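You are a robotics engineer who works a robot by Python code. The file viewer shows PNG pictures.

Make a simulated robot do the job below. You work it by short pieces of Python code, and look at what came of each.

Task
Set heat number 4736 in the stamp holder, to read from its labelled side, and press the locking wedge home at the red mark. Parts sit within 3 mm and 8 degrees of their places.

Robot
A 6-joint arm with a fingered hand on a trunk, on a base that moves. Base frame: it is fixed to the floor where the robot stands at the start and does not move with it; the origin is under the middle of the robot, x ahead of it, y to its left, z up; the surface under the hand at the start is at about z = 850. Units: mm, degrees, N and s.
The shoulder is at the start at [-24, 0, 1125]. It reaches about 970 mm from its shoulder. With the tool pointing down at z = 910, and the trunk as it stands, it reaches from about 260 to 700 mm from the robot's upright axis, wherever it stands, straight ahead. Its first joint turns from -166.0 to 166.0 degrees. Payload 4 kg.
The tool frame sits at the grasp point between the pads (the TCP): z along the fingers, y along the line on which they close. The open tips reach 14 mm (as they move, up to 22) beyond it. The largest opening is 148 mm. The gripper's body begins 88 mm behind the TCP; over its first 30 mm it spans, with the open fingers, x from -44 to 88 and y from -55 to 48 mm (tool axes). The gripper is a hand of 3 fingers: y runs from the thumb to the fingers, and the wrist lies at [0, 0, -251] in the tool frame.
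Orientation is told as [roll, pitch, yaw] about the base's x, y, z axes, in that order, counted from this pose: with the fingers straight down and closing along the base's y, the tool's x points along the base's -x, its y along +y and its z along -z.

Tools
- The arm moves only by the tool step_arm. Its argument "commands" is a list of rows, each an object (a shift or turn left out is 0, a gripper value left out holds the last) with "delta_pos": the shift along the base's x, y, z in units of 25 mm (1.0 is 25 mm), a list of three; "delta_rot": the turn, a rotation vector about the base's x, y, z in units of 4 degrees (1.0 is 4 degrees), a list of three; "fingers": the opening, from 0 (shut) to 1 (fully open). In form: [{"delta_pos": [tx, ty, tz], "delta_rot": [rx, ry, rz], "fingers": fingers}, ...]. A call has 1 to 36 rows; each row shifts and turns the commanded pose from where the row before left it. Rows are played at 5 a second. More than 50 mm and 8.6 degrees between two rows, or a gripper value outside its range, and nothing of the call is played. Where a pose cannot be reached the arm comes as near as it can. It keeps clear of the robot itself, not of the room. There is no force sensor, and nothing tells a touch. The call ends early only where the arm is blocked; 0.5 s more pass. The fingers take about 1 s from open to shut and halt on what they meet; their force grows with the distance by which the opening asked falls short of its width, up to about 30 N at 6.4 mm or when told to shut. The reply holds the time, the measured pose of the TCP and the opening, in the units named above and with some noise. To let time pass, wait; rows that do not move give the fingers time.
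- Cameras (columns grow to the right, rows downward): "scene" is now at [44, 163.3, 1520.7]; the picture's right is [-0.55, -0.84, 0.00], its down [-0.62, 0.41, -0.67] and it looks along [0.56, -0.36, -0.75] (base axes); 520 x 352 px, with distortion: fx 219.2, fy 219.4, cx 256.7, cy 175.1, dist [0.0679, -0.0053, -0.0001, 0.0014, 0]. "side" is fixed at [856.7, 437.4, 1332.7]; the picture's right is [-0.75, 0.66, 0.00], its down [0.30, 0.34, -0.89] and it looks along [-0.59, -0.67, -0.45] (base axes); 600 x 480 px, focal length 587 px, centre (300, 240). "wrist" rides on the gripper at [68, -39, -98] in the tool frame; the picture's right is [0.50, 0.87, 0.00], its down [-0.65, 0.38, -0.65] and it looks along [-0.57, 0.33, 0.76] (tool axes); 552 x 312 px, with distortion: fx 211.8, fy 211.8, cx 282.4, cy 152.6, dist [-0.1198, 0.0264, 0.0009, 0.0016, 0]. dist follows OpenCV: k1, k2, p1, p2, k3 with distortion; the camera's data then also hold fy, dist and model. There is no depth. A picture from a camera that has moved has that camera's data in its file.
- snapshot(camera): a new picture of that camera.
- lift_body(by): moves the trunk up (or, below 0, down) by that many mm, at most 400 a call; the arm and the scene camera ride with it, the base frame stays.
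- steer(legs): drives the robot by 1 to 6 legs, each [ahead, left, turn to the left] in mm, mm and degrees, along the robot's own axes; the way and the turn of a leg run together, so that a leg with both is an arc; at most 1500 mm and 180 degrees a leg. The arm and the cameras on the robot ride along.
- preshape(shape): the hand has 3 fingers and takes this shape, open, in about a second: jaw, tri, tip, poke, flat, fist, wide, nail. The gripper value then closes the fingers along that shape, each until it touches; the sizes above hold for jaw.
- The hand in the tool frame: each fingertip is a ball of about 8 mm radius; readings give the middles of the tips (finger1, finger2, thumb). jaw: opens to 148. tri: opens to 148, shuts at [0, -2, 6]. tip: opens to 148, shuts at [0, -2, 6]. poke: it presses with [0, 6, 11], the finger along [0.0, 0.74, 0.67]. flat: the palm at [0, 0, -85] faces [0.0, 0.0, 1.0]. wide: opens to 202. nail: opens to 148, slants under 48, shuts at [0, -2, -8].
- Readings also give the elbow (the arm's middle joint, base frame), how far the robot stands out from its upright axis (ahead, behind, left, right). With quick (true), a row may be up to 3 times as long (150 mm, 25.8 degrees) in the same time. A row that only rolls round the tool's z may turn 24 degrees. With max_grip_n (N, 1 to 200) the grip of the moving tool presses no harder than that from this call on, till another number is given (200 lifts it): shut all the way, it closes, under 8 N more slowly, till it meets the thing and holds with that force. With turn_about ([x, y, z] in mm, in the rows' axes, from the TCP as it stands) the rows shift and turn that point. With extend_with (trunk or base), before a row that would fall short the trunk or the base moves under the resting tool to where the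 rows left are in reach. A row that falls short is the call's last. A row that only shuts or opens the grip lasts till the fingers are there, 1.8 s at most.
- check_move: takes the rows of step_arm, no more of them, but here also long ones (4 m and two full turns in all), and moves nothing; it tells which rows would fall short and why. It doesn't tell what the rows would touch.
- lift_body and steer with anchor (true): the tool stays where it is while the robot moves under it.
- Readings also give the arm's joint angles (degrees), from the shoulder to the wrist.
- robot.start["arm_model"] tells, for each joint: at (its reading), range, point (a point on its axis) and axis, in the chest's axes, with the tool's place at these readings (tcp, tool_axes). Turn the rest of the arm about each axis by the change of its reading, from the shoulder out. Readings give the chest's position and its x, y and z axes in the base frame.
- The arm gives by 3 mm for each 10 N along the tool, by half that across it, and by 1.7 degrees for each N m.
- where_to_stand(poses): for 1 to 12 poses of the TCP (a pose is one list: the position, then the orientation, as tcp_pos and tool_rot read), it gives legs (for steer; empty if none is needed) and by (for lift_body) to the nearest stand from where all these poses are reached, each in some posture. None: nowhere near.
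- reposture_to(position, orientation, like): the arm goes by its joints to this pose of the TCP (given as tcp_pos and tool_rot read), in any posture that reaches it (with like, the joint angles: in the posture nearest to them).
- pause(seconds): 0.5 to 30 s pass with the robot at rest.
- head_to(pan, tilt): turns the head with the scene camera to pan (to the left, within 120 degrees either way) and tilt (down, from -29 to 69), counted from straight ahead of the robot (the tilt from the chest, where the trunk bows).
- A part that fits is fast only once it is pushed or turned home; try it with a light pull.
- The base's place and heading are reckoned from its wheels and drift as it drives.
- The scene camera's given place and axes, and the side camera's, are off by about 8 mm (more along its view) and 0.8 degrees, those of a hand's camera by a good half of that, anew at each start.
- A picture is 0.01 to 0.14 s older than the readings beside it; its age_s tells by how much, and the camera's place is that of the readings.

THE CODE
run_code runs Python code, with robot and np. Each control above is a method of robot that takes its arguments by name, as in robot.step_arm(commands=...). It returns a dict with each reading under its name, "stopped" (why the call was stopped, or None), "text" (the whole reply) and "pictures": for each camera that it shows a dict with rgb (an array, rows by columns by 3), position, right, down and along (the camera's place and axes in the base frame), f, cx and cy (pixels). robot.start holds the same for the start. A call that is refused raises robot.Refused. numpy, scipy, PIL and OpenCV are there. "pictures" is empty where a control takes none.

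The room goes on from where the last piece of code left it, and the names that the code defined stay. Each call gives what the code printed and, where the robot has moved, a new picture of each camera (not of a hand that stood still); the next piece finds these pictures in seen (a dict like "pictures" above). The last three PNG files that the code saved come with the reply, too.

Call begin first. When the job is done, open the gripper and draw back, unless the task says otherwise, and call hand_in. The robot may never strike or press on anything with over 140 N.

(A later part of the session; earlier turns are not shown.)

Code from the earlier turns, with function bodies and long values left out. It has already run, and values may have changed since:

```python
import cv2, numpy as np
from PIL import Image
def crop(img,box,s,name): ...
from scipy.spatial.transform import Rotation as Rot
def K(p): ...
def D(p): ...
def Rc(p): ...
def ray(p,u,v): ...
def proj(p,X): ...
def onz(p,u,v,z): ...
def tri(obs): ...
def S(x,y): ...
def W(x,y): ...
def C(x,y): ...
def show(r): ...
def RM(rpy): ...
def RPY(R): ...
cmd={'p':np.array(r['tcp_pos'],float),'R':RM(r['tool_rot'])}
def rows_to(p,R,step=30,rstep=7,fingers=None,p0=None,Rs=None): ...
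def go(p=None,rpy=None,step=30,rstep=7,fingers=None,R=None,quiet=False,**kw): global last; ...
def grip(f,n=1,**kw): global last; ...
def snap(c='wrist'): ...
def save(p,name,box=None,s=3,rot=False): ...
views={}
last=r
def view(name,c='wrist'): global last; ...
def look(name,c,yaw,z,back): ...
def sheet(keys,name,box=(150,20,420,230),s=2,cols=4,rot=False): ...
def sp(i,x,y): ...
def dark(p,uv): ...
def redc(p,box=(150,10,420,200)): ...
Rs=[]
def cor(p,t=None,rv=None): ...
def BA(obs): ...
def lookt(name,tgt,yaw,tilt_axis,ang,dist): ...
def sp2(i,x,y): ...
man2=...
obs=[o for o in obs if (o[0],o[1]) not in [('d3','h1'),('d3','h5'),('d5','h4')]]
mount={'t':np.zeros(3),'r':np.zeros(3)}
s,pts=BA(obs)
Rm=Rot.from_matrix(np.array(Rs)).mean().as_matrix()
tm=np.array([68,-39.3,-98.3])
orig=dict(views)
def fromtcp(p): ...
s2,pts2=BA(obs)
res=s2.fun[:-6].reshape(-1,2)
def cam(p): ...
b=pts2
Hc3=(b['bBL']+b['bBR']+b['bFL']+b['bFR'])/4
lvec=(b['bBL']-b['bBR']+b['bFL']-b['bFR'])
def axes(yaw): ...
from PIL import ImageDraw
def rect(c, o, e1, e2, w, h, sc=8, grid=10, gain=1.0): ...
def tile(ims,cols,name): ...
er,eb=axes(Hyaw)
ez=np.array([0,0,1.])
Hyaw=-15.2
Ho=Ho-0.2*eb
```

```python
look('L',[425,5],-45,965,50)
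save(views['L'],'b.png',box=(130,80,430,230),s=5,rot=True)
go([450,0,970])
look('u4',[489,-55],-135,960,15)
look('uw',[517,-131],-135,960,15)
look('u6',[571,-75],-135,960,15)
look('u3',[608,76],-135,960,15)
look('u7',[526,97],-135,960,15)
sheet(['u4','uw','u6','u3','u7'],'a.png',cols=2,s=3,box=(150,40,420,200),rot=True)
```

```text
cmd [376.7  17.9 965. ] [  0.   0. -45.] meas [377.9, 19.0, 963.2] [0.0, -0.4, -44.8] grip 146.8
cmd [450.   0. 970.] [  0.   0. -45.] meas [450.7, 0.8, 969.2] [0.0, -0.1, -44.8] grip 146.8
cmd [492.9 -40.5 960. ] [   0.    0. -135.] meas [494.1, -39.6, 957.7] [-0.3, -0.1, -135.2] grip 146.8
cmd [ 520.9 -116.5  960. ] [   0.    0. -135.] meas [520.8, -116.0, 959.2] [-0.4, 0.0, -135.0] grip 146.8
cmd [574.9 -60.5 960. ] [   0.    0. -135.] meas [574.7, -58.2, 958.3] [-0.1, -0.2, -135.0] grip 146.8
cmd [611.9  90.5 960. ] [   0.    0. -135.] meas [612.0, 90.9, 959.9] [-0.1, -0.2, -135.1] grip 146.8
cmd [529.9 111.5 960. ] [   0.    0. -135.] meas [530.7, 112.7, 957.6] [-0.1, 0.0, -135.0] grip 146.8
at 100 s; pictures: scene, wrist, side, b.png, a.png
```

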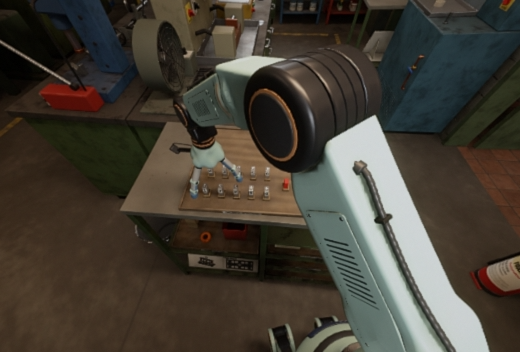

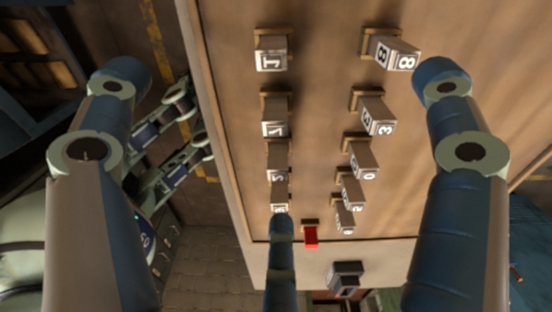

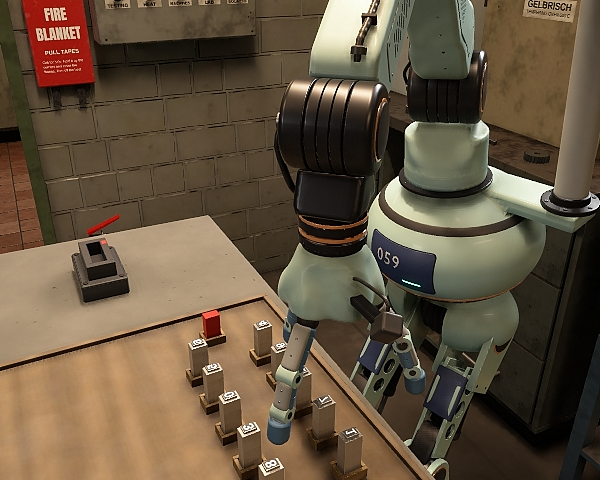

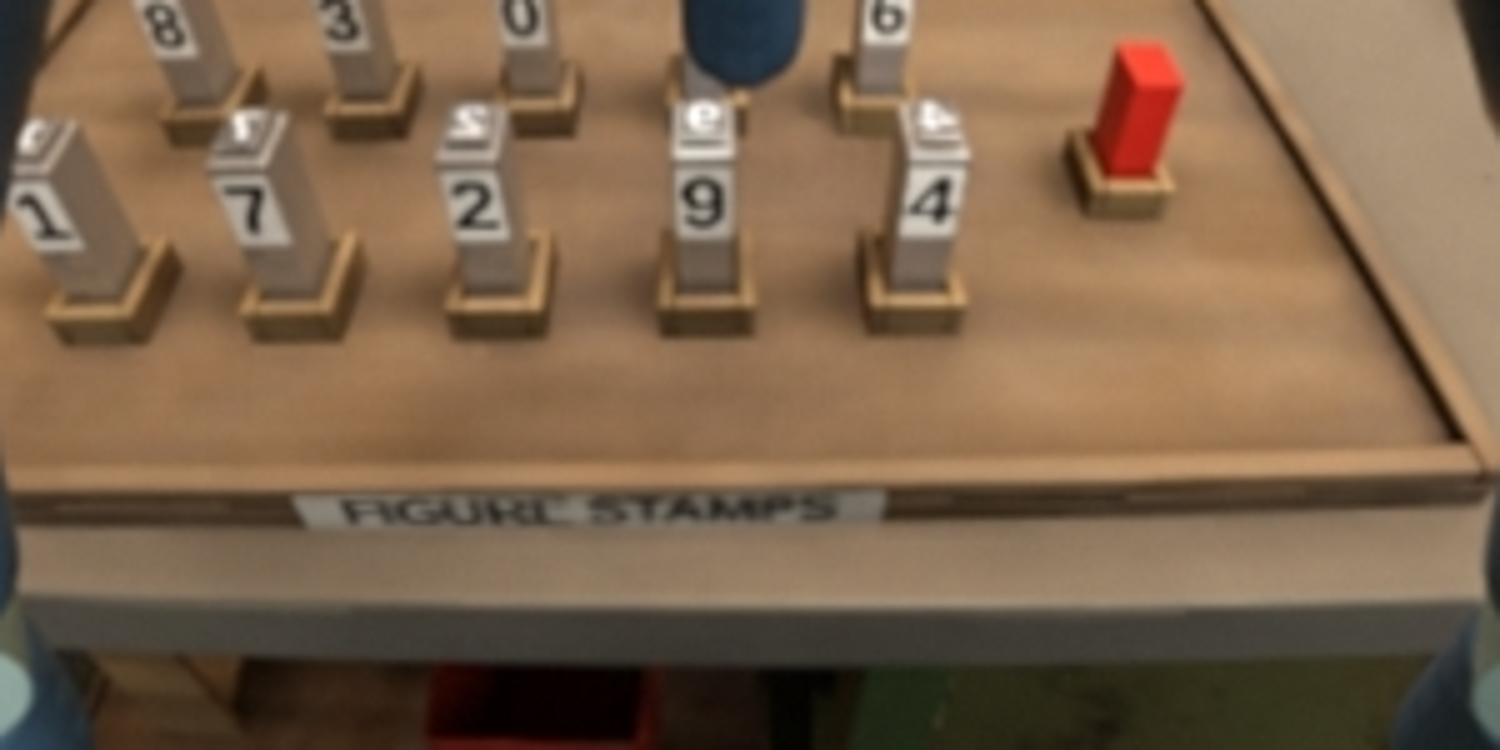

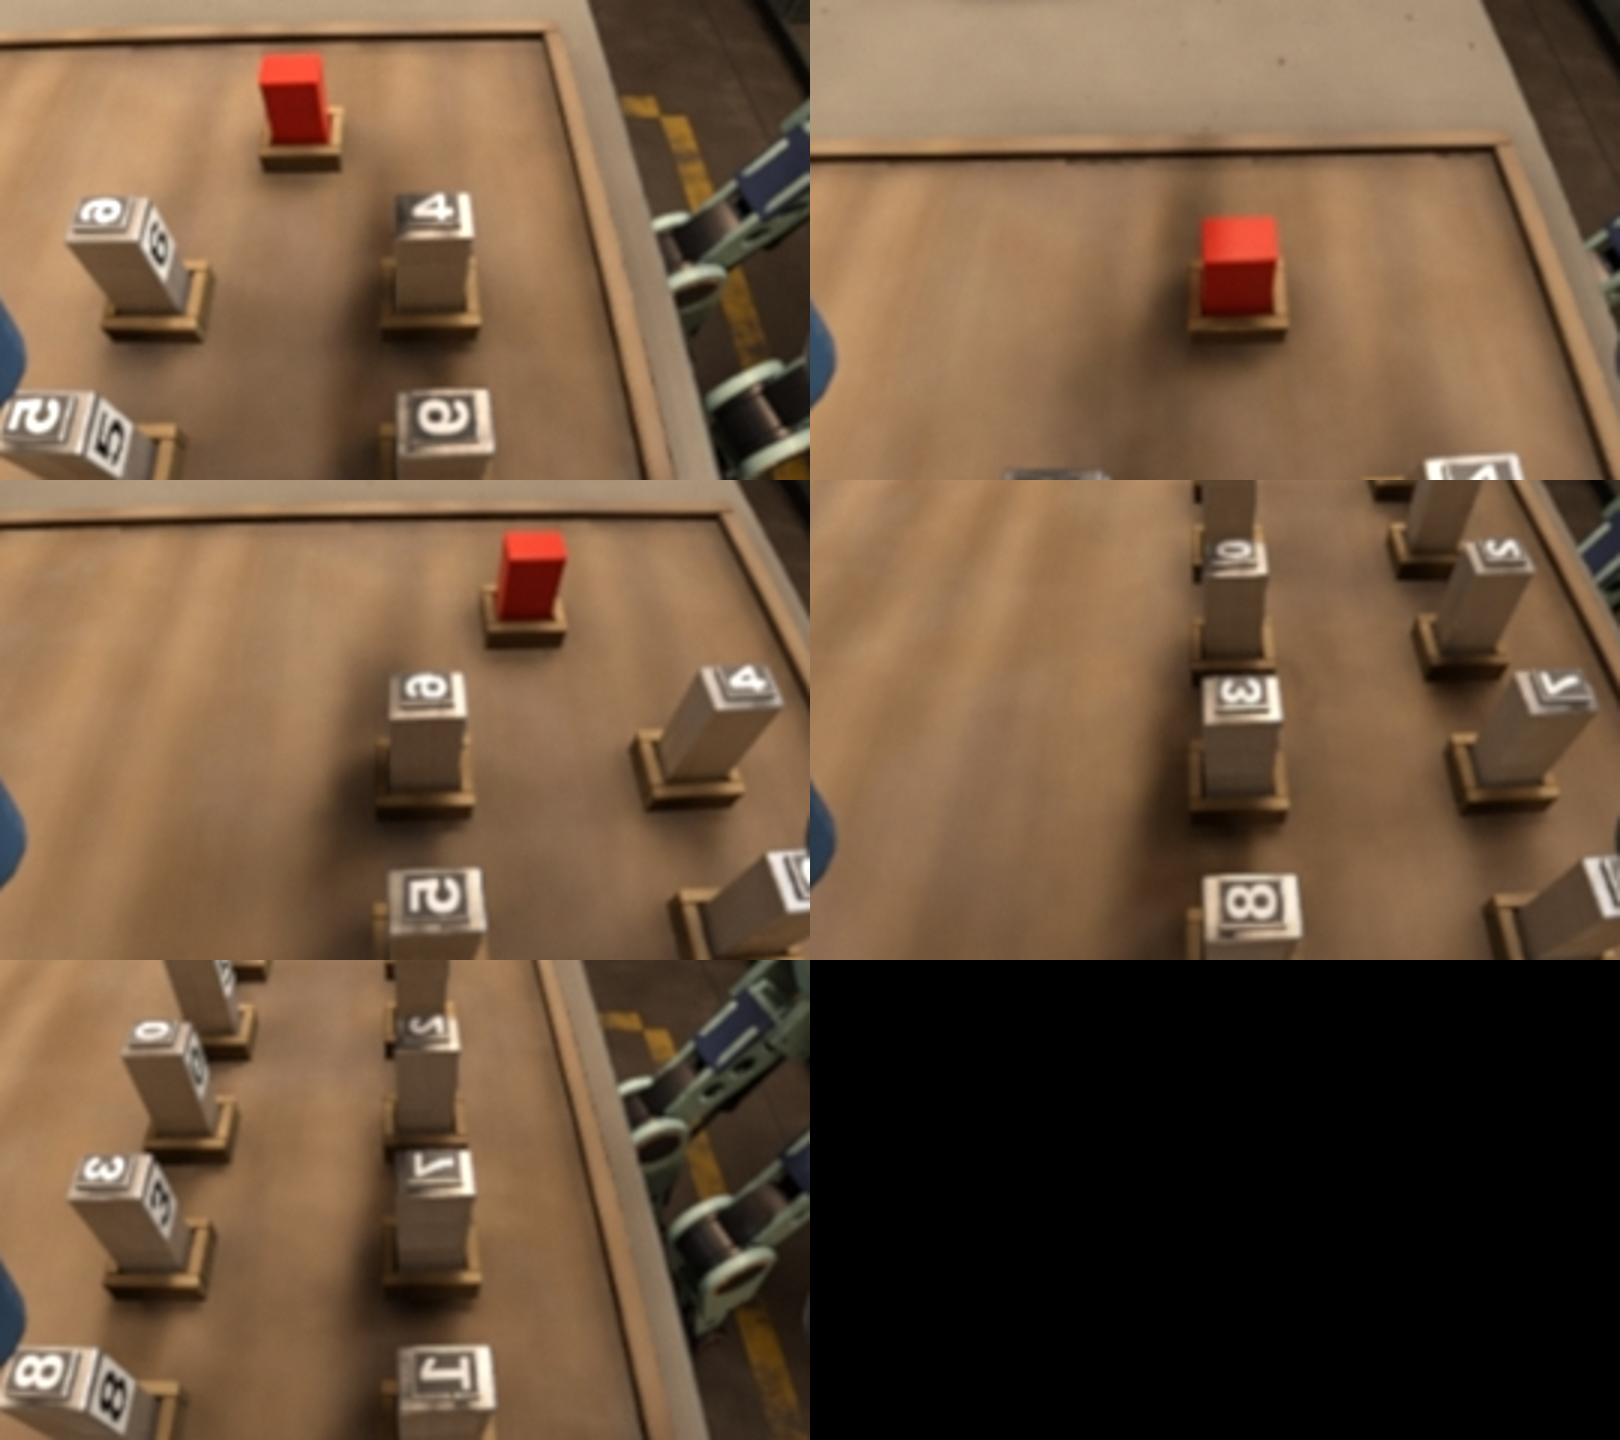

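```python
def sr(v,x,y,y1):
    return (cam(v),420-((x%810)+.5)/3-.5,y1-((y%480)+.5)/3-.5)
# corners: BL,BR,FL,FR
cs={'4':[('s2',220,[(1303,279),(1352,278),(1308,346),(1363,346)]),('u4',200,[(395,238),(395,195),(473,238),(470,194)])],
'6':[('s5',220,[(494,1238),(545,1238),(498,1305),(554,1305)]),('u6',200,[(390,718),(392,674),(467,718),(463,674)])],
'3':[('s4',220,[(1200,761),(1249,761),(1197,827),(1253,827)]),('u3',200,[(1203,721),(1204,677),(1282,721),(1278,677)])],
'7':[('s3',220,[(398,762),(448,762),(397,828),(454,828)]),('u7',200,[(397,1195),(397,1152),(475,1195),(471,1152)])],
'w':[('s1',220,[(393,302),(442,302),(392,370),(445,370)]),('uw',200,[(1203,260),(1204,218),(1278,260),(1275,218)])]}
parts={}
for k,vs in cs.items():
    Xs=[]
    for j in range(4):
        X,e=tri([sr(v,*c[j],y1) for v,y1,c in vs]); Xs.append(X)
    Xs=np.array(Xs); c=Xs.mean(0); rv=(Xs[1]+Xs[3]-Xs[0]-Xs[2])/2; bv=(Xs[0]+Xs[1]-Xs[2]-Xs[3])/2
    print(k,c,'w',np.linalg.norm(rv).round(1),'d',np.linalg.norm(bv).round(1),'yaw',np.degrees(np.arctan2(bv[1],bv[0])).round(1),Xs[:,2],e)
    parts[k]=c
ims=[]
for k,vs in cs.items():
    for v,_,_ in vs: ims.append(rect(cam(v),parts[k],er,eb,36,36,sc=10,grid=5))
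tile(ims,4,'a.png')
print(np.degrees(np.arctan2(-(parts['7']-parts['4'])[0],(parts['7']-parts['4'])[1])),np.degrees(np.arctan2(-(parts['3']-parts['6'])[0],(parts['3']-parts['6'])[1])))
```

```text
4 [485.6 -54.2 909.8] w 13.2 d 19.8 yaw -15.1 [909.5 909.9 909.8 910. ] [array([-0.6,  0.5]), array([-0.4, -0.6])]
6 [567.7 -73.5 912.5] w 13.3 d 18.9 yaw -15.7 [912.3 912.8 912.6 912.3] [array([ 0., -0.]), array([0., 0.])]
3 [604.3  78.1 914.2] w 12.9 d 19.2 yaw -15.2 [913.6 914.4 914.4 914.5] [array([ 0., -0.]), array([0., 0.])]
7 [521.9  97.2 910.8] w 13.3 d 19.4 yaw -14.5 [910.6 910.8 911.  910.7] [array([ 0.4, -0.5]), array([0.4, 0.4])]
w [ 512.8 -130.3  901.2] w 13.2 d 19.8 yaw -14.4 [901.3 901.5 901.  901.1] [array([-0.6,  0.8]), array([-0.6, -0.6])]
-13.461986088368477 -13.59713688136469
at 100 s; pictures: a.png
```

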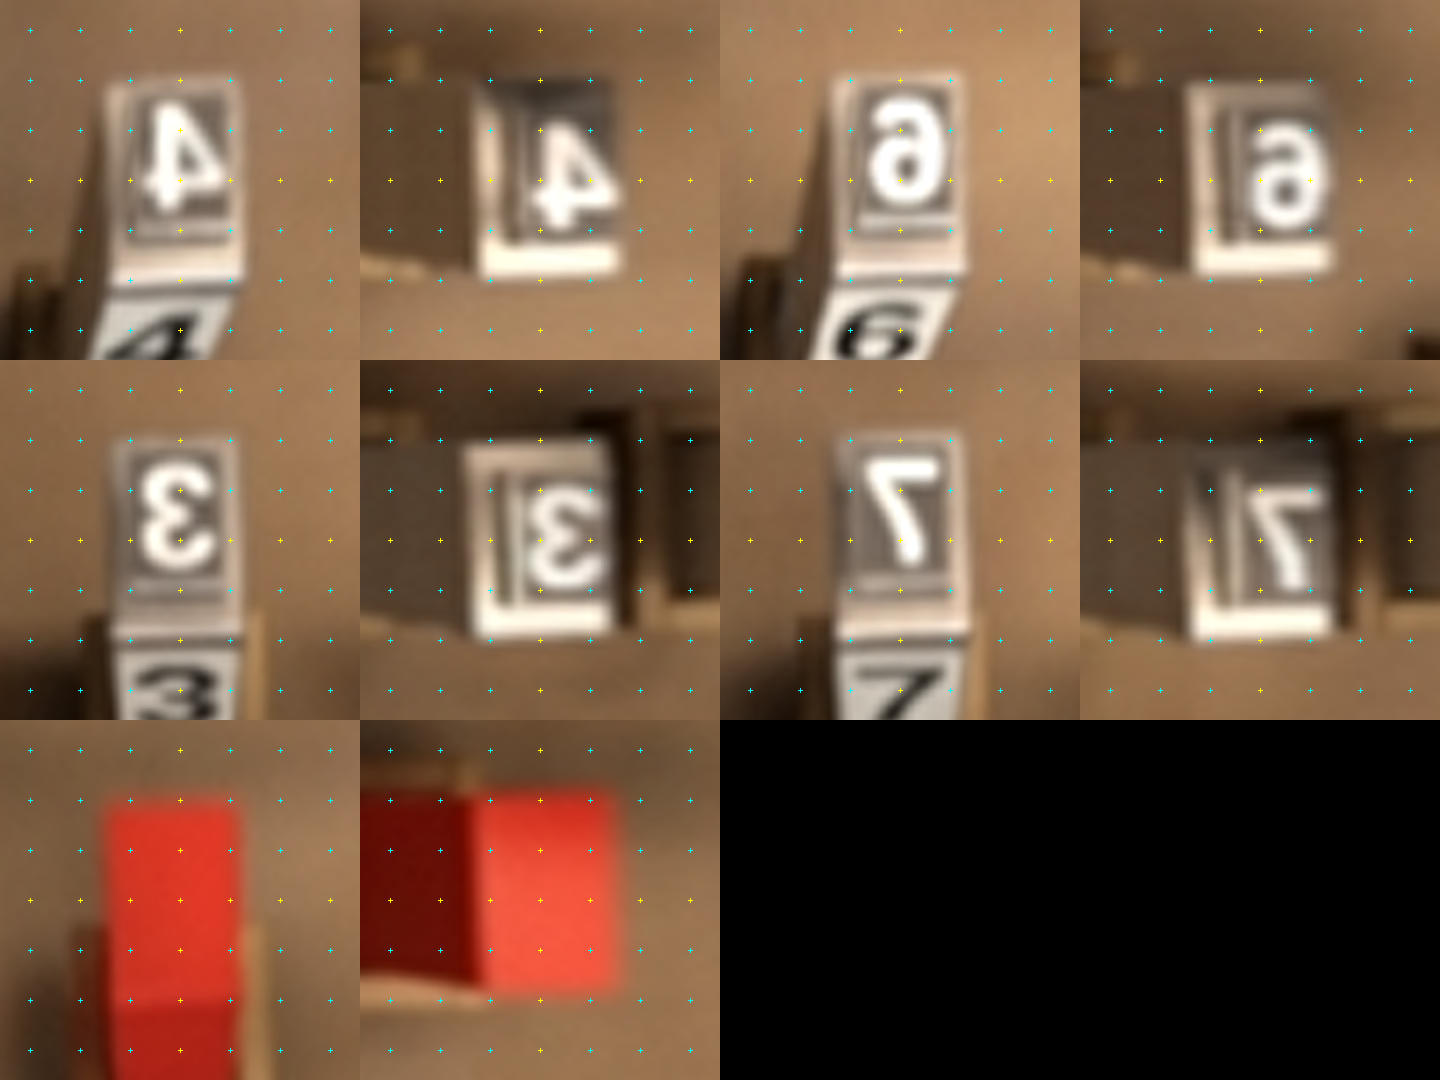

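```python
Tyaw=-13.5; tr,tb=axes(Tyaw)
go([500,-30,980],[0,0,Tyaw],fingers=0.23)
P4=parts['4'].copy(); 
go(P4+tr*5+ez*25); 
def box_edges(c,e1,e2,e3,w,d,h):
    V=np.array([c+e1*sx*w/2+e2*sy*d/2-e3*sz*h for sz in (0,1) for sx,sy in ((-1,-1),(1,-1),(1,1),(-1,1))])
    return [(V[i],V[j]) for i,j in [(0,1),(1,2),(2,3),(3,0),(4,5),(5,6),(6,7),(7,4),(0,4),(1,5),(2,6),(3,7)]]
def overlay(v,name=None,edges=(),box=(190,70,380,240),s=7,balls=True,gain=1):
    p=views[v] if isinstance(v,str) else v; c=cam(p)
    a=np.clip(p['rgb'].astype(float)*gain,0,255).astype(np.uint8)
    im=Image.fromarray(a).crop(box); im=im.resize((im.width*s,im.height*s),Image.BICUBIC); d=ImageDraw.Draw(im)
    def px(X): return (proj(c,X)-box[:2]+.5)*s-.5
    for a_,b_ in edges:
        q=px(np.linspace(a_,b_,6)); d.line([tuple(x) for x in q],fill=(0,255,0),width=1)
    if balls:
        Rt=RM(p['rpy'])
        for t in p['tips']:
            X=p['tcp']+Rt@np.array(t); n=X-c['position']; n/=np.linalg.norm(n); u=np.cross(n,[0,0,1]); u/=np.linalg.norm(u); w=np.cross(n,u)
            th=np.linspace(0,2*np.pi,40); q=px(X+8*(np.outer(np.cos(th),u)+np.outer(np.sin(th),w))); d.line([tuple(x) for x in q],fill=(255,255,0),width=1)
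    im=im.rotate(180)
    if name: im.save(name)
    return np.array(im)
view('g'); print(last['fingertips'],last['grip_width'])
overlay('g','a.png',box_edges(P4,tr,tb,ez,14,20,55),box=(190,50,380,220))
save(snap('side'),'b.png',box=(190,220,350,400),s=6)
```

```text
cmd [500. -30. 980.] [  0.    0.  -13.5] meas [500.3, -28.7, 977.7] [0.0, -0.2, -13.2] grip 33.5
cmd [484.4 -59.1 934.8] [  0.    0.  -13.5] meas [482.3, -58.8, 933.7] [0.0, -0.1, -13.2] grip 33.5
[[22.6, 11.9, 6.5], [-21.7, 12.5, 5.8], [0.5, -25.3, 5.7]] 33.5
at 106 s; pictures: scene, wrist, side, a.png, b.png
```

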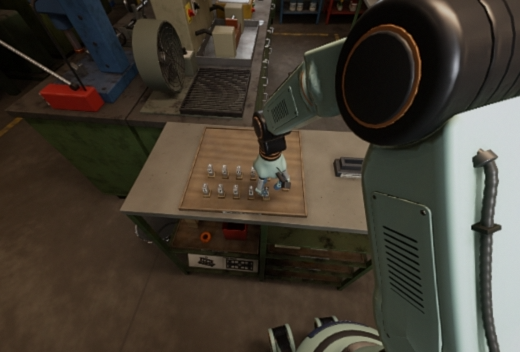

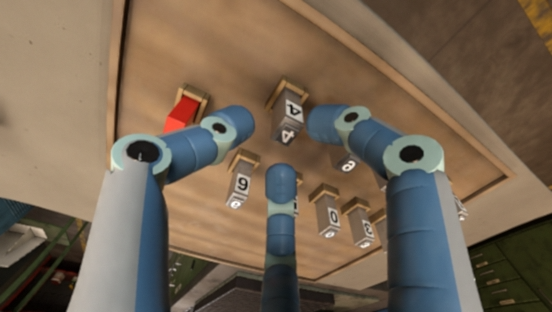

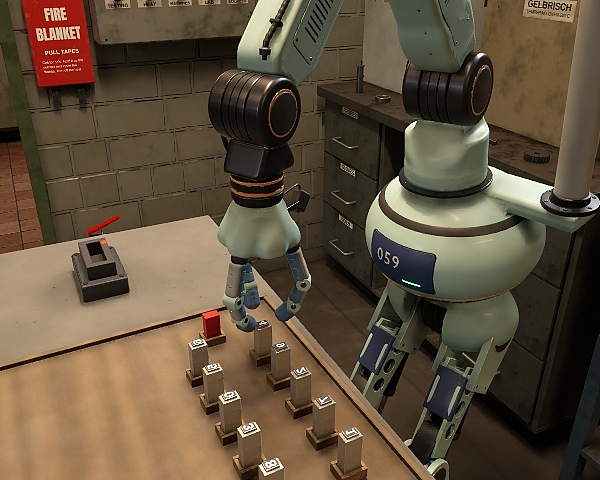

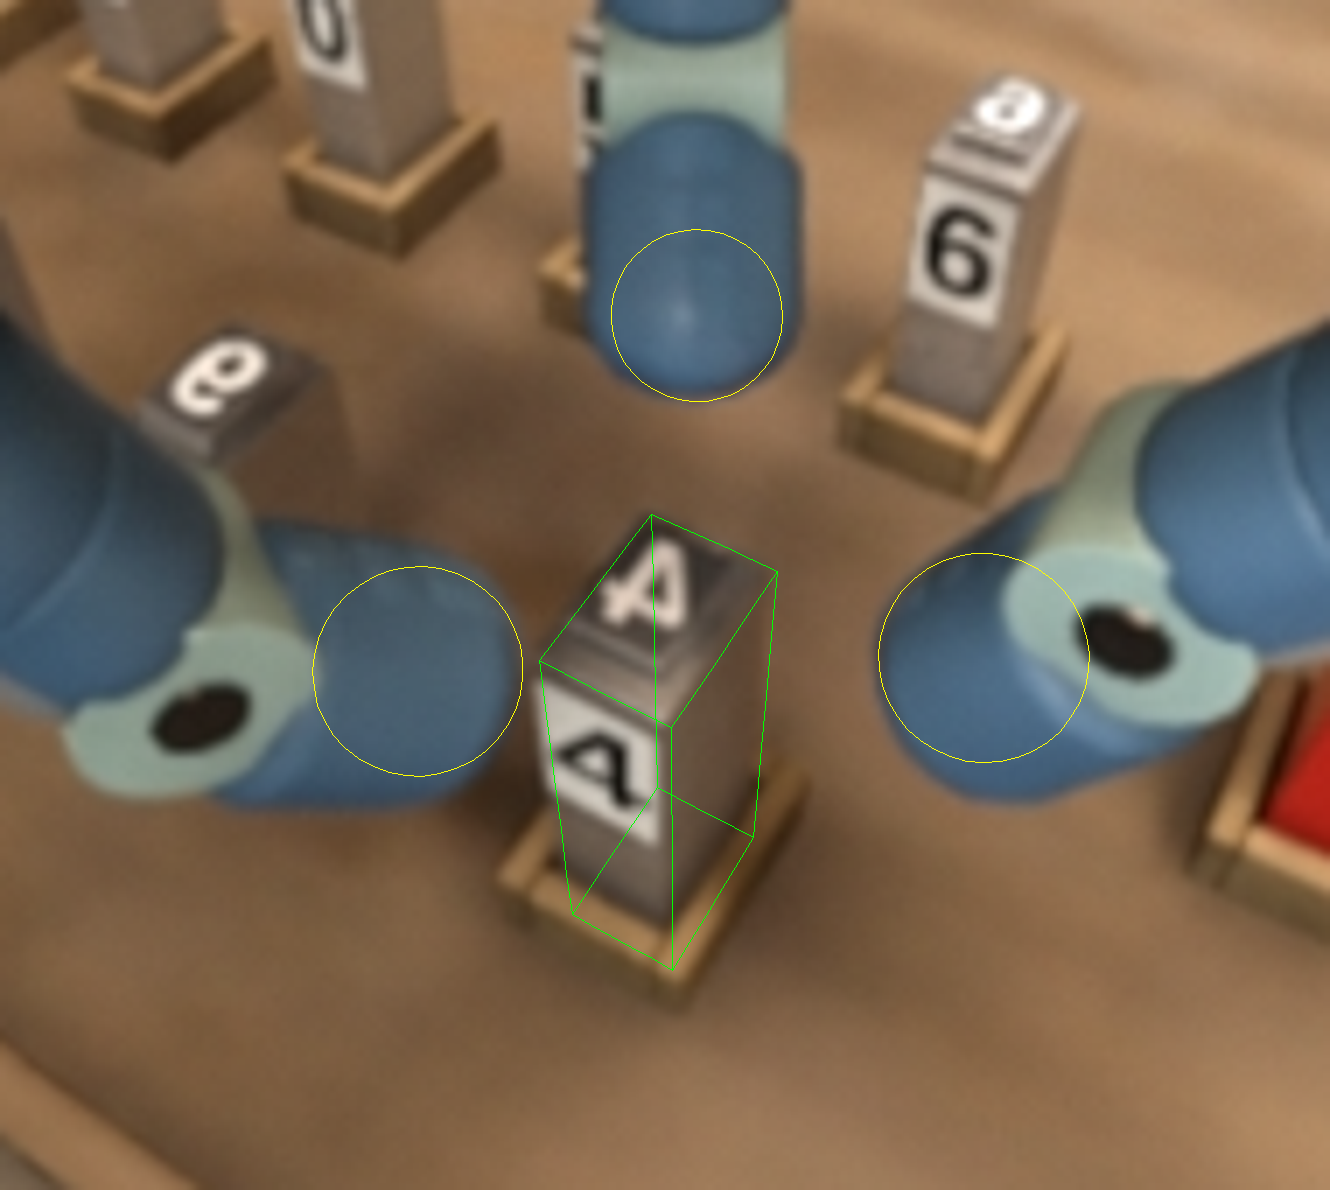

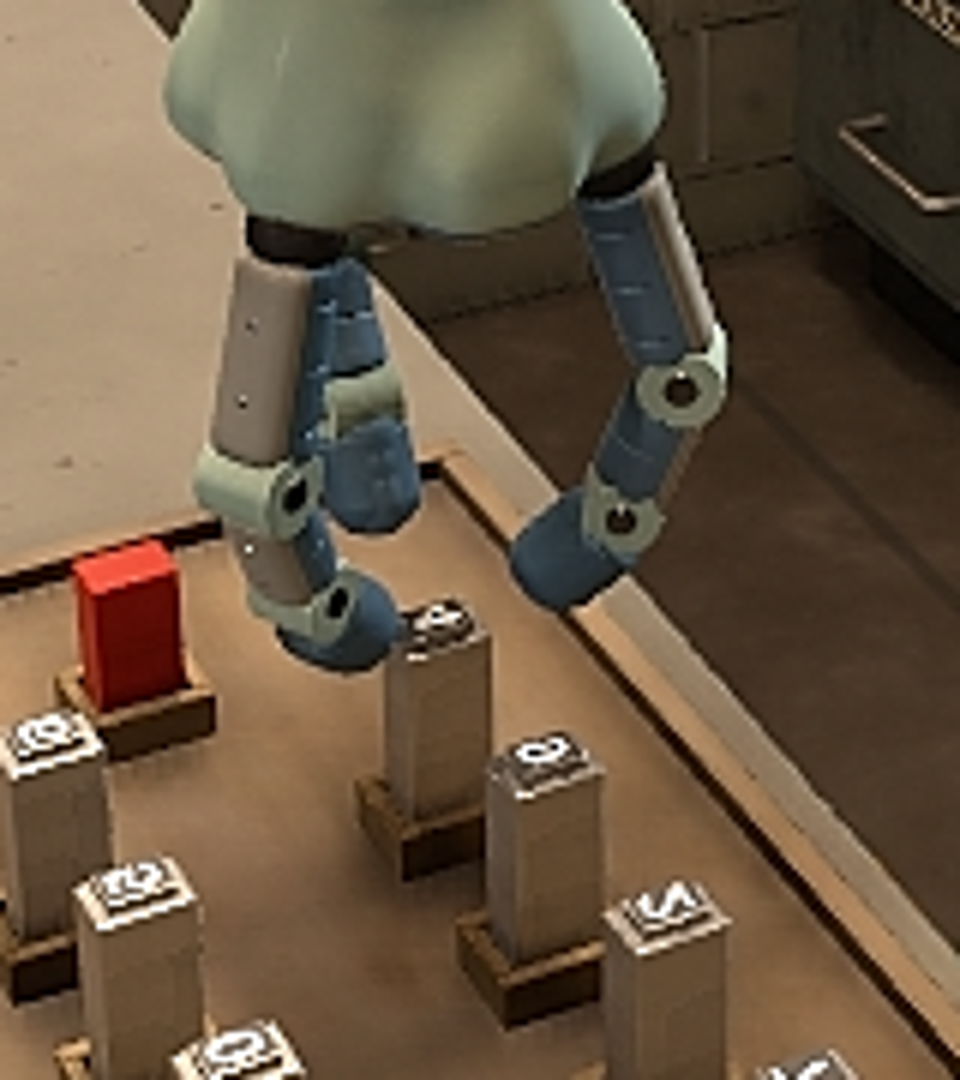

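```python
go(cmd['p']+ez*60)
ims=[]
for sh in ('tip','jaw','tri'):
    robot.preshape(shape=sh)
    for f in (0.23,0.14):
        grip(f); last=robot.pause(seconds=0.7); print(sh,f,last['grip_width'],last['fingertips'])
        a=snap('side')['rgb'][180:310,200:330]; ims.append(np.array(Image.fromarray(a).resize((520,520),Image.BICUBIC)))
tile([ims[i] for i in (0,2,4,1,3,5)],3,'a.png')
```

```text
cmd [484.4 -59.1 994.8] [  0.    0.  -13.5] meas [483.9, -58.8, 993.9] [-0.2, -0.2, -13.3] grip 33.5
grip 0.23 34.4 [[21.2, 12.3, 6.1], [-21.3, 12.0, 4.7], [-0.1, -24.4, 5.5]] [483.8, -58.9, 993.5] [-0.2, -0.2, -13.3]
tip 0.23 34.6 [[20.9, 13.0, 6.2], [-22.2, 11.1, 5.6], [-0.4, -24.7, 5.4]]
grip 0.14 19.0 [[14.4, 8.7, 4.4], [-13.9, 8.1, 5.2], [0.5, -16.6, 6.2]] [483.8, -58.9, 993.5] [-0.2, -0.2, -13.3]
tip 0.14 20.0 [[15.1, 8.5, 5.9], [-16.7, 8.8, 6.2], [-0.5, -17.8, 5.8]]
grip 0.23 29.7 [[12.0, 7.1, 2.3], [-11.6, 7.6, 2.1], [0.1, -18.4, 3.5]] [483.8, -58.9, 993.5] [-0.2, -0.2, -13.3]
jaw 0.23 34.4 [[20.8, 12.5, 6.0], [-22.0, 11.7, 5.5], [-0.3, -24.5, 5.7]]
grip 0.14 18.6 [[8.4, 4.5, 0.5], [-6.5, 3.9, 1.7], [0.3, -10.8, 2.4]] [483.8, -58.9, 993.5] [-0.2, -0.2, -13.3]
jaw 0.14 21.1 [[15.0, 9.0, 4.7], [-16.4, 8.8, 6.4], [0.3, -17.9, 6.9]]
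grip 0.23 33.0 [[21.1, 12.8, 4.4], [-19.9, 12.2, 5.8], [0.2, -25.3, 6.2]] [483.8, -58.9, 993.5] [-0.2, -0.2, -13.3]
tri 0.23 33.6 [[20.4, 11.6, 5.5], [-20.0, 12.2, 5.7], [0.2, -25.3, 6.2]]
grip 0.14 21.2 [[14.7, 9.1, 4.1], [-13.9, 7.4, 4.9], [0.2, -15.5, 5.2]] [483.8, -58.9, 993.5] [-0.2, -0.2, -13.3]
tri 0.14 20.1 [[15.6, 8.7, 5.9], [-15.4, 8.8, 6.3], [0.3, -18.5, 5.9]]
at 125 s; pictures: scene, wrist, side, a.png
```

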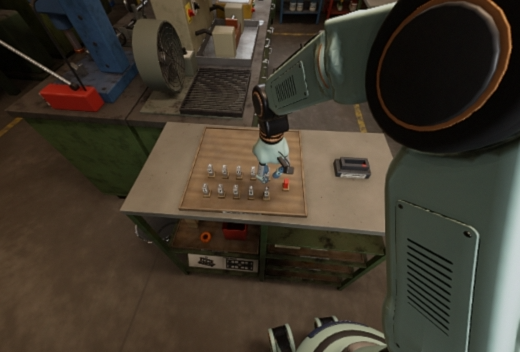

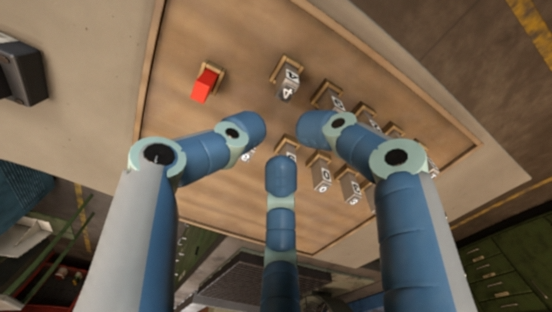

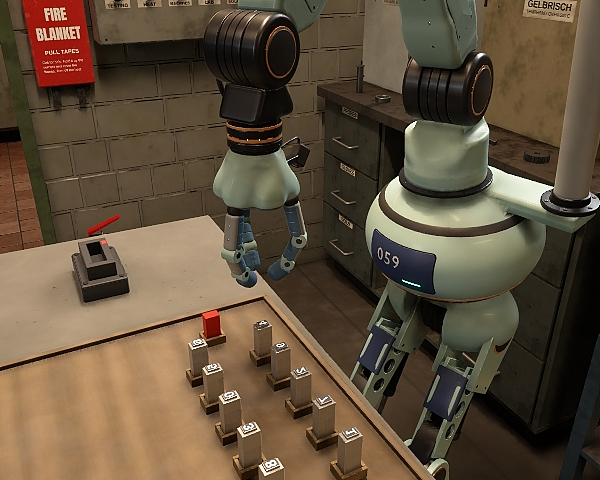

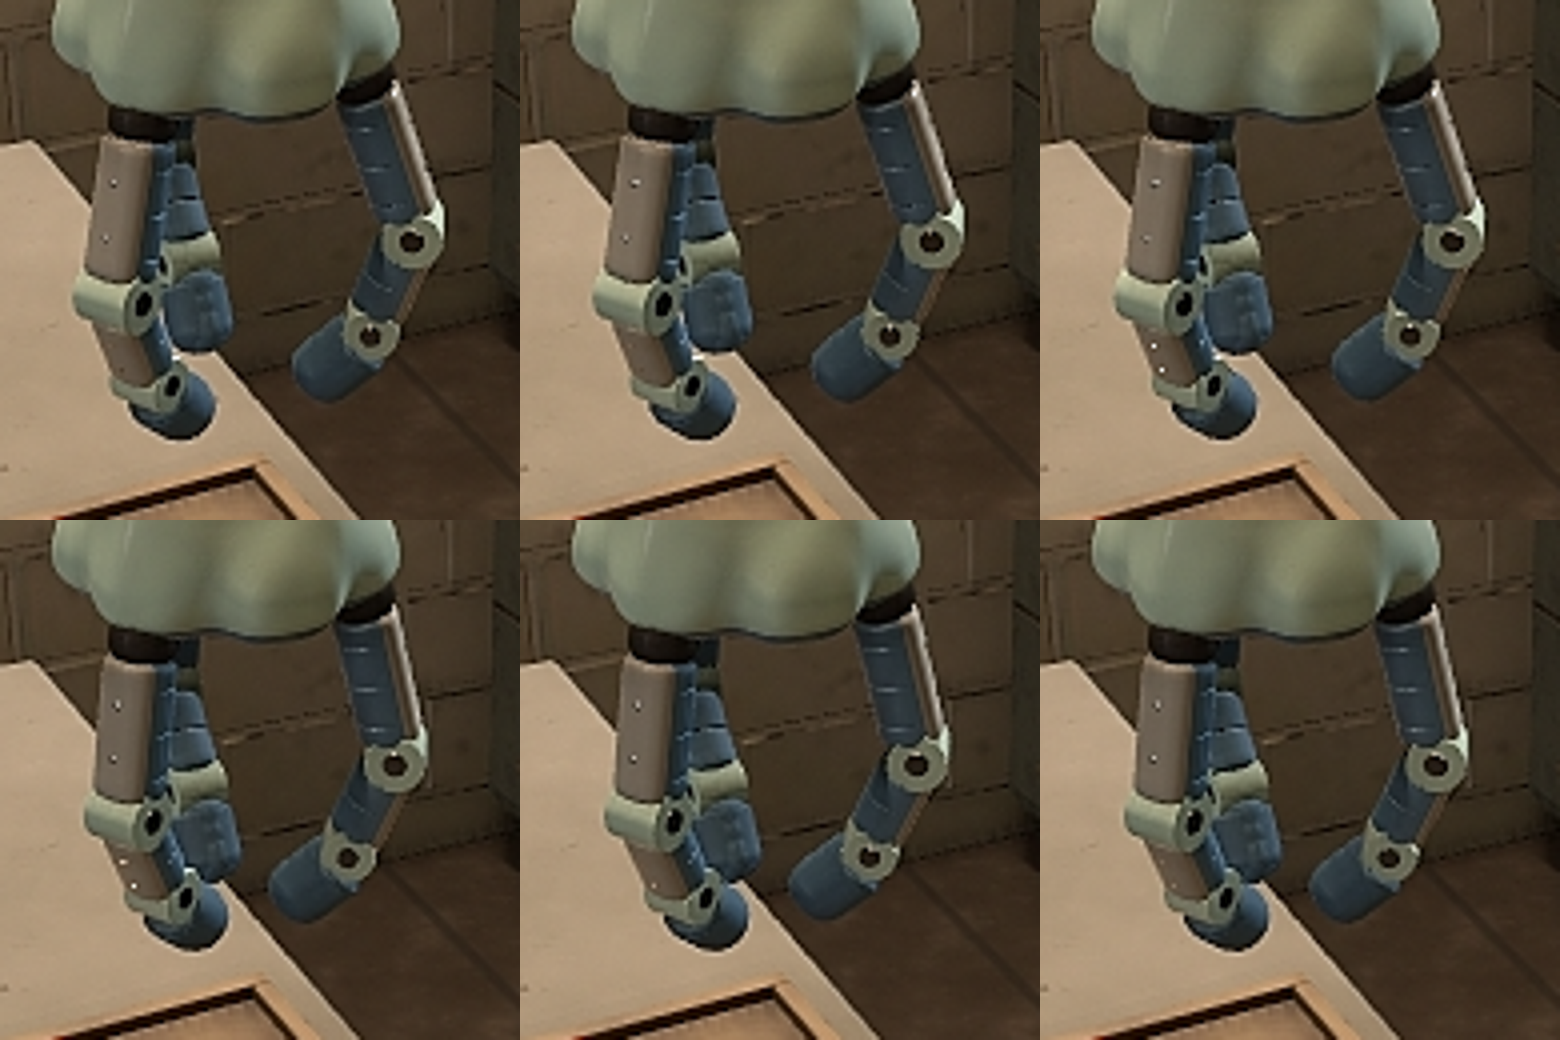

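```python
robot.preshape(shape='tip'); grip(0.24)
def meas(): return np.array(last['tcp_pos'],float),RM(last['tool_rot'])
def servo(p,R=None,tol=0.35,n=4,step=10,quiet=False,rot=True):
    global last
    p=np.array(p,float); R=goal['R'] if R is None else R; goal['p']=p; goal['R']=R
    for i in range(n):
        m,Rm_=meas(); e=p-m; er_=Rot.from_matrix(R@Rm_.T).as_rotvec(degrees=True)
        if np.abs(e).max()<tol and (not rot or np.abs(er_).max()<0.35): break
        go(cmd['p']+e,R=(Rot.from_rotvec(er_,degrees=True).as_matrix()@cmd['R'] if rot else cmd['R']),step=step,quiet=True)
        last=robot.pause(seconds=0.5)
        if not quiet: print('  servo',i,np.round(p-meas()[0],2).tolist(),last['tool_rot'])
goal={'R':RM([0,0,Tyaw])}
servo(P4+tr*5.5+ez*20)
servo(P4+tr*5.5+ez*(-2),step=5)
view('g'); print(last['fingertips'],last['grip_width'],cmd['p'],last['tcp_pos'])
overlay('g','a.png',box_edges(P4,tr,tb,ez,14,20,55),box=(190,50,380,220))
save(snap('side'),'b.png',box=(190,250,350,400),s=6)
```

```text
grip 0.24 35.6 [[22.2, 11.6, 5.1], [-22.0, 12.1, 5.7], [-0.1, -25.6, 4.8]] [483.8, -58.9, 993.5] [-0.2, -0.2, -13.3]
  servo 0 [-0.07, 0.5, -0.4] [0.2, 0.0, -13.7]
  servo 1 [0.23, 0.7, 1.0] [0.2, 0.0, -13.7]
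  servo 2 [-0.07, -1.3, 0.1] [-0.3, -0.1, -13.1]
  servo 3 [0.13, -0.9, 0.9] [0.2, -0.1, -13.6]
  servo 0 [-0.97, 1.5, -0.8] [0.0, 0.5, -13.6]
  servo 1 [0.03, 0.8, 0.1] [0.1, 0.0, -13.6]
  servo 2 [0.23, -1.2, 0.5] [0.1, 0.0, -13.6]
  servo 3 [-0.27, 0.0, -0.9] [-0.4, -0.1, -13.1]
[[22.4, 12.8, 5.8], [-22.0, 13.0, 5.5], [-0.9, -26.4, 6.1]] 36.0 [484.5 -59.7 910.5] [484.6, -59.6, 908.6]
at 139 s; pictures: scene, wrist, side, a.png, b.png
```

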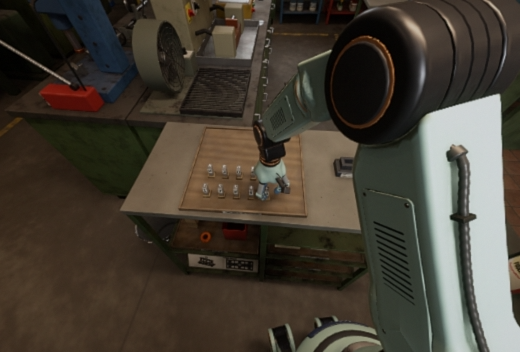

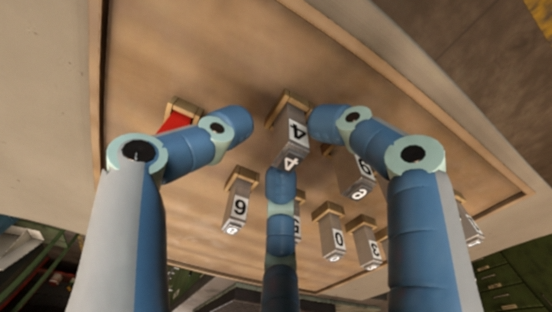

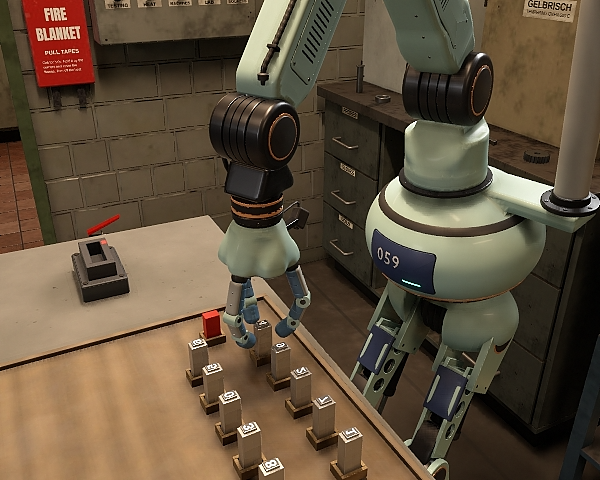

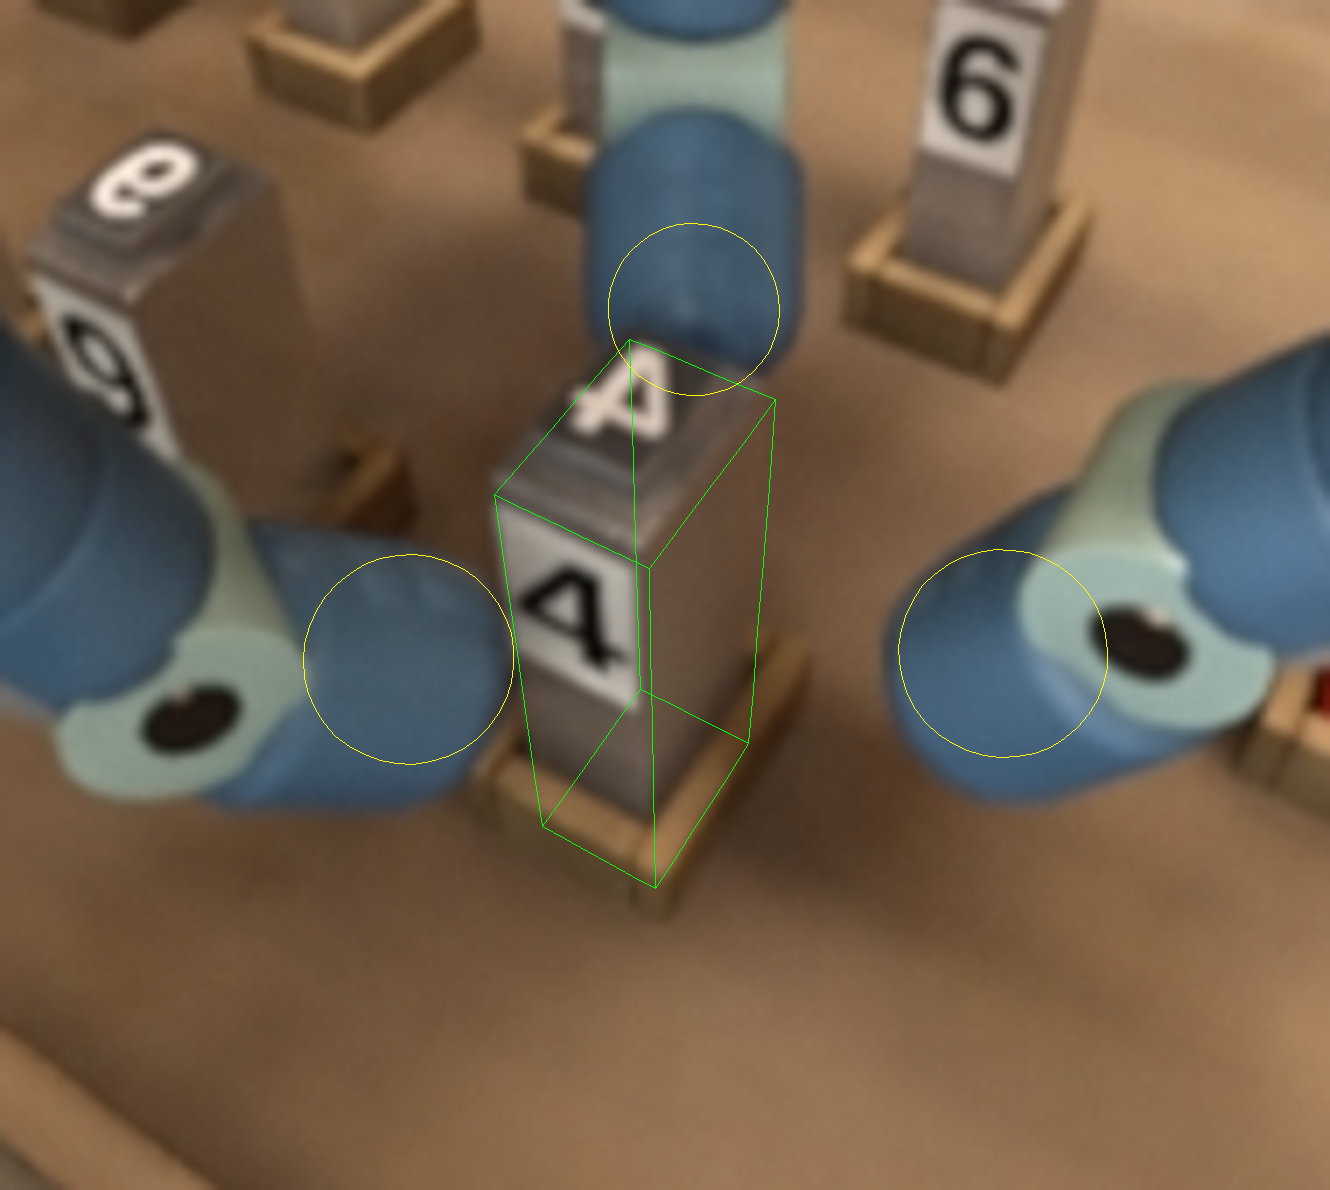

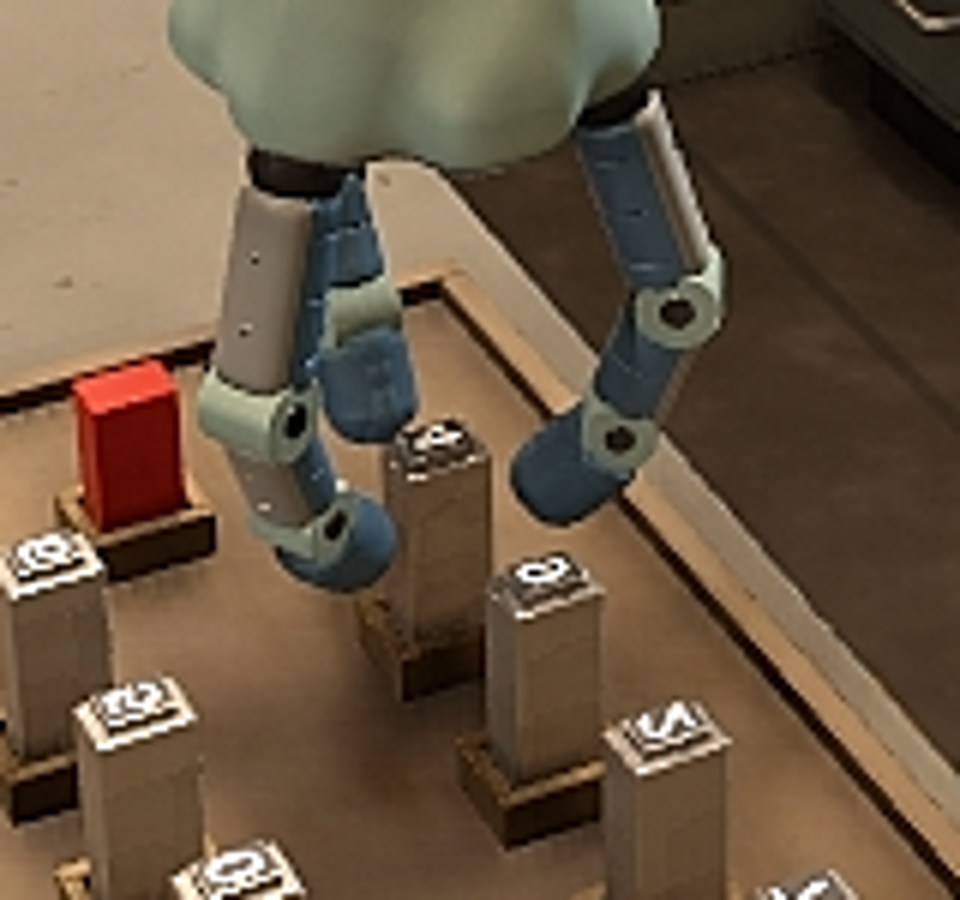

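```python
grip(0,max_grip_n=7)
view('g'); print(last['fingertips'],last['grip_width'],cmd['p'],last['tcp_pos'],last['tool_rot'])
P4[2]=911
overlay('g','a.png',box_edges(P4,tr,tb,ez,14,20,55),box=(190,50,380,220))
save(snap('side'),'b.png',box=(190,250,350,400),s=6)
print(last['text'])
```

```text
grip 0 12.1 [[14.7, 9.7, 5.5], [-15.9, 8.0, 5.3], [-0.4, -6.5, 4.0]] [484.6, -59.5, 908.2] [-0.4, -0.1, -13.1]
[[14.7, 9.7, 5.5], [-15.9, 8.0, 5.3], [-0.3, -6.5, 4.8]] 12.0 [484.5 -59.7 910.5] [484.6, -59.6, 908.3] [-0.4, -0.1, -13.1]
clock: 141.8
tcp_pos: [484.6, -59.6, 908.3]
tool_rot: [-0.4, -0.1, -13.1]
grip_width: 12.0
shape: tip
fingertips: [[14.7, 9.7, 5.5], [-15.9, 8.0, 5.3], [-0.3, -6.5, 4.8]]
joint angles: [-11.4, 27.2, 0.0, 108.2, -3.2, 37.2, -63.0]
elbow: [250.9, -110.8, 1411.0]
trunk travel left (down, up): [-275.0, 42.0]
robot x, y, heading: [35.0, -151.4, 0.1]
stands out: [511.0, 278.0, 346.0, 260.0]
chest position: [-20.2, -151.2, 1129.9]
chest axes: [[0.9912, -0.0003, -0.1323], [0.0003, 1.0, 0.0], [0.1323, 0.0, 0.9912]]
head pan, tilt: [-10.0, 52.0]
at 142 s; pictures: scene, wrist, side, a.png, b.png
```

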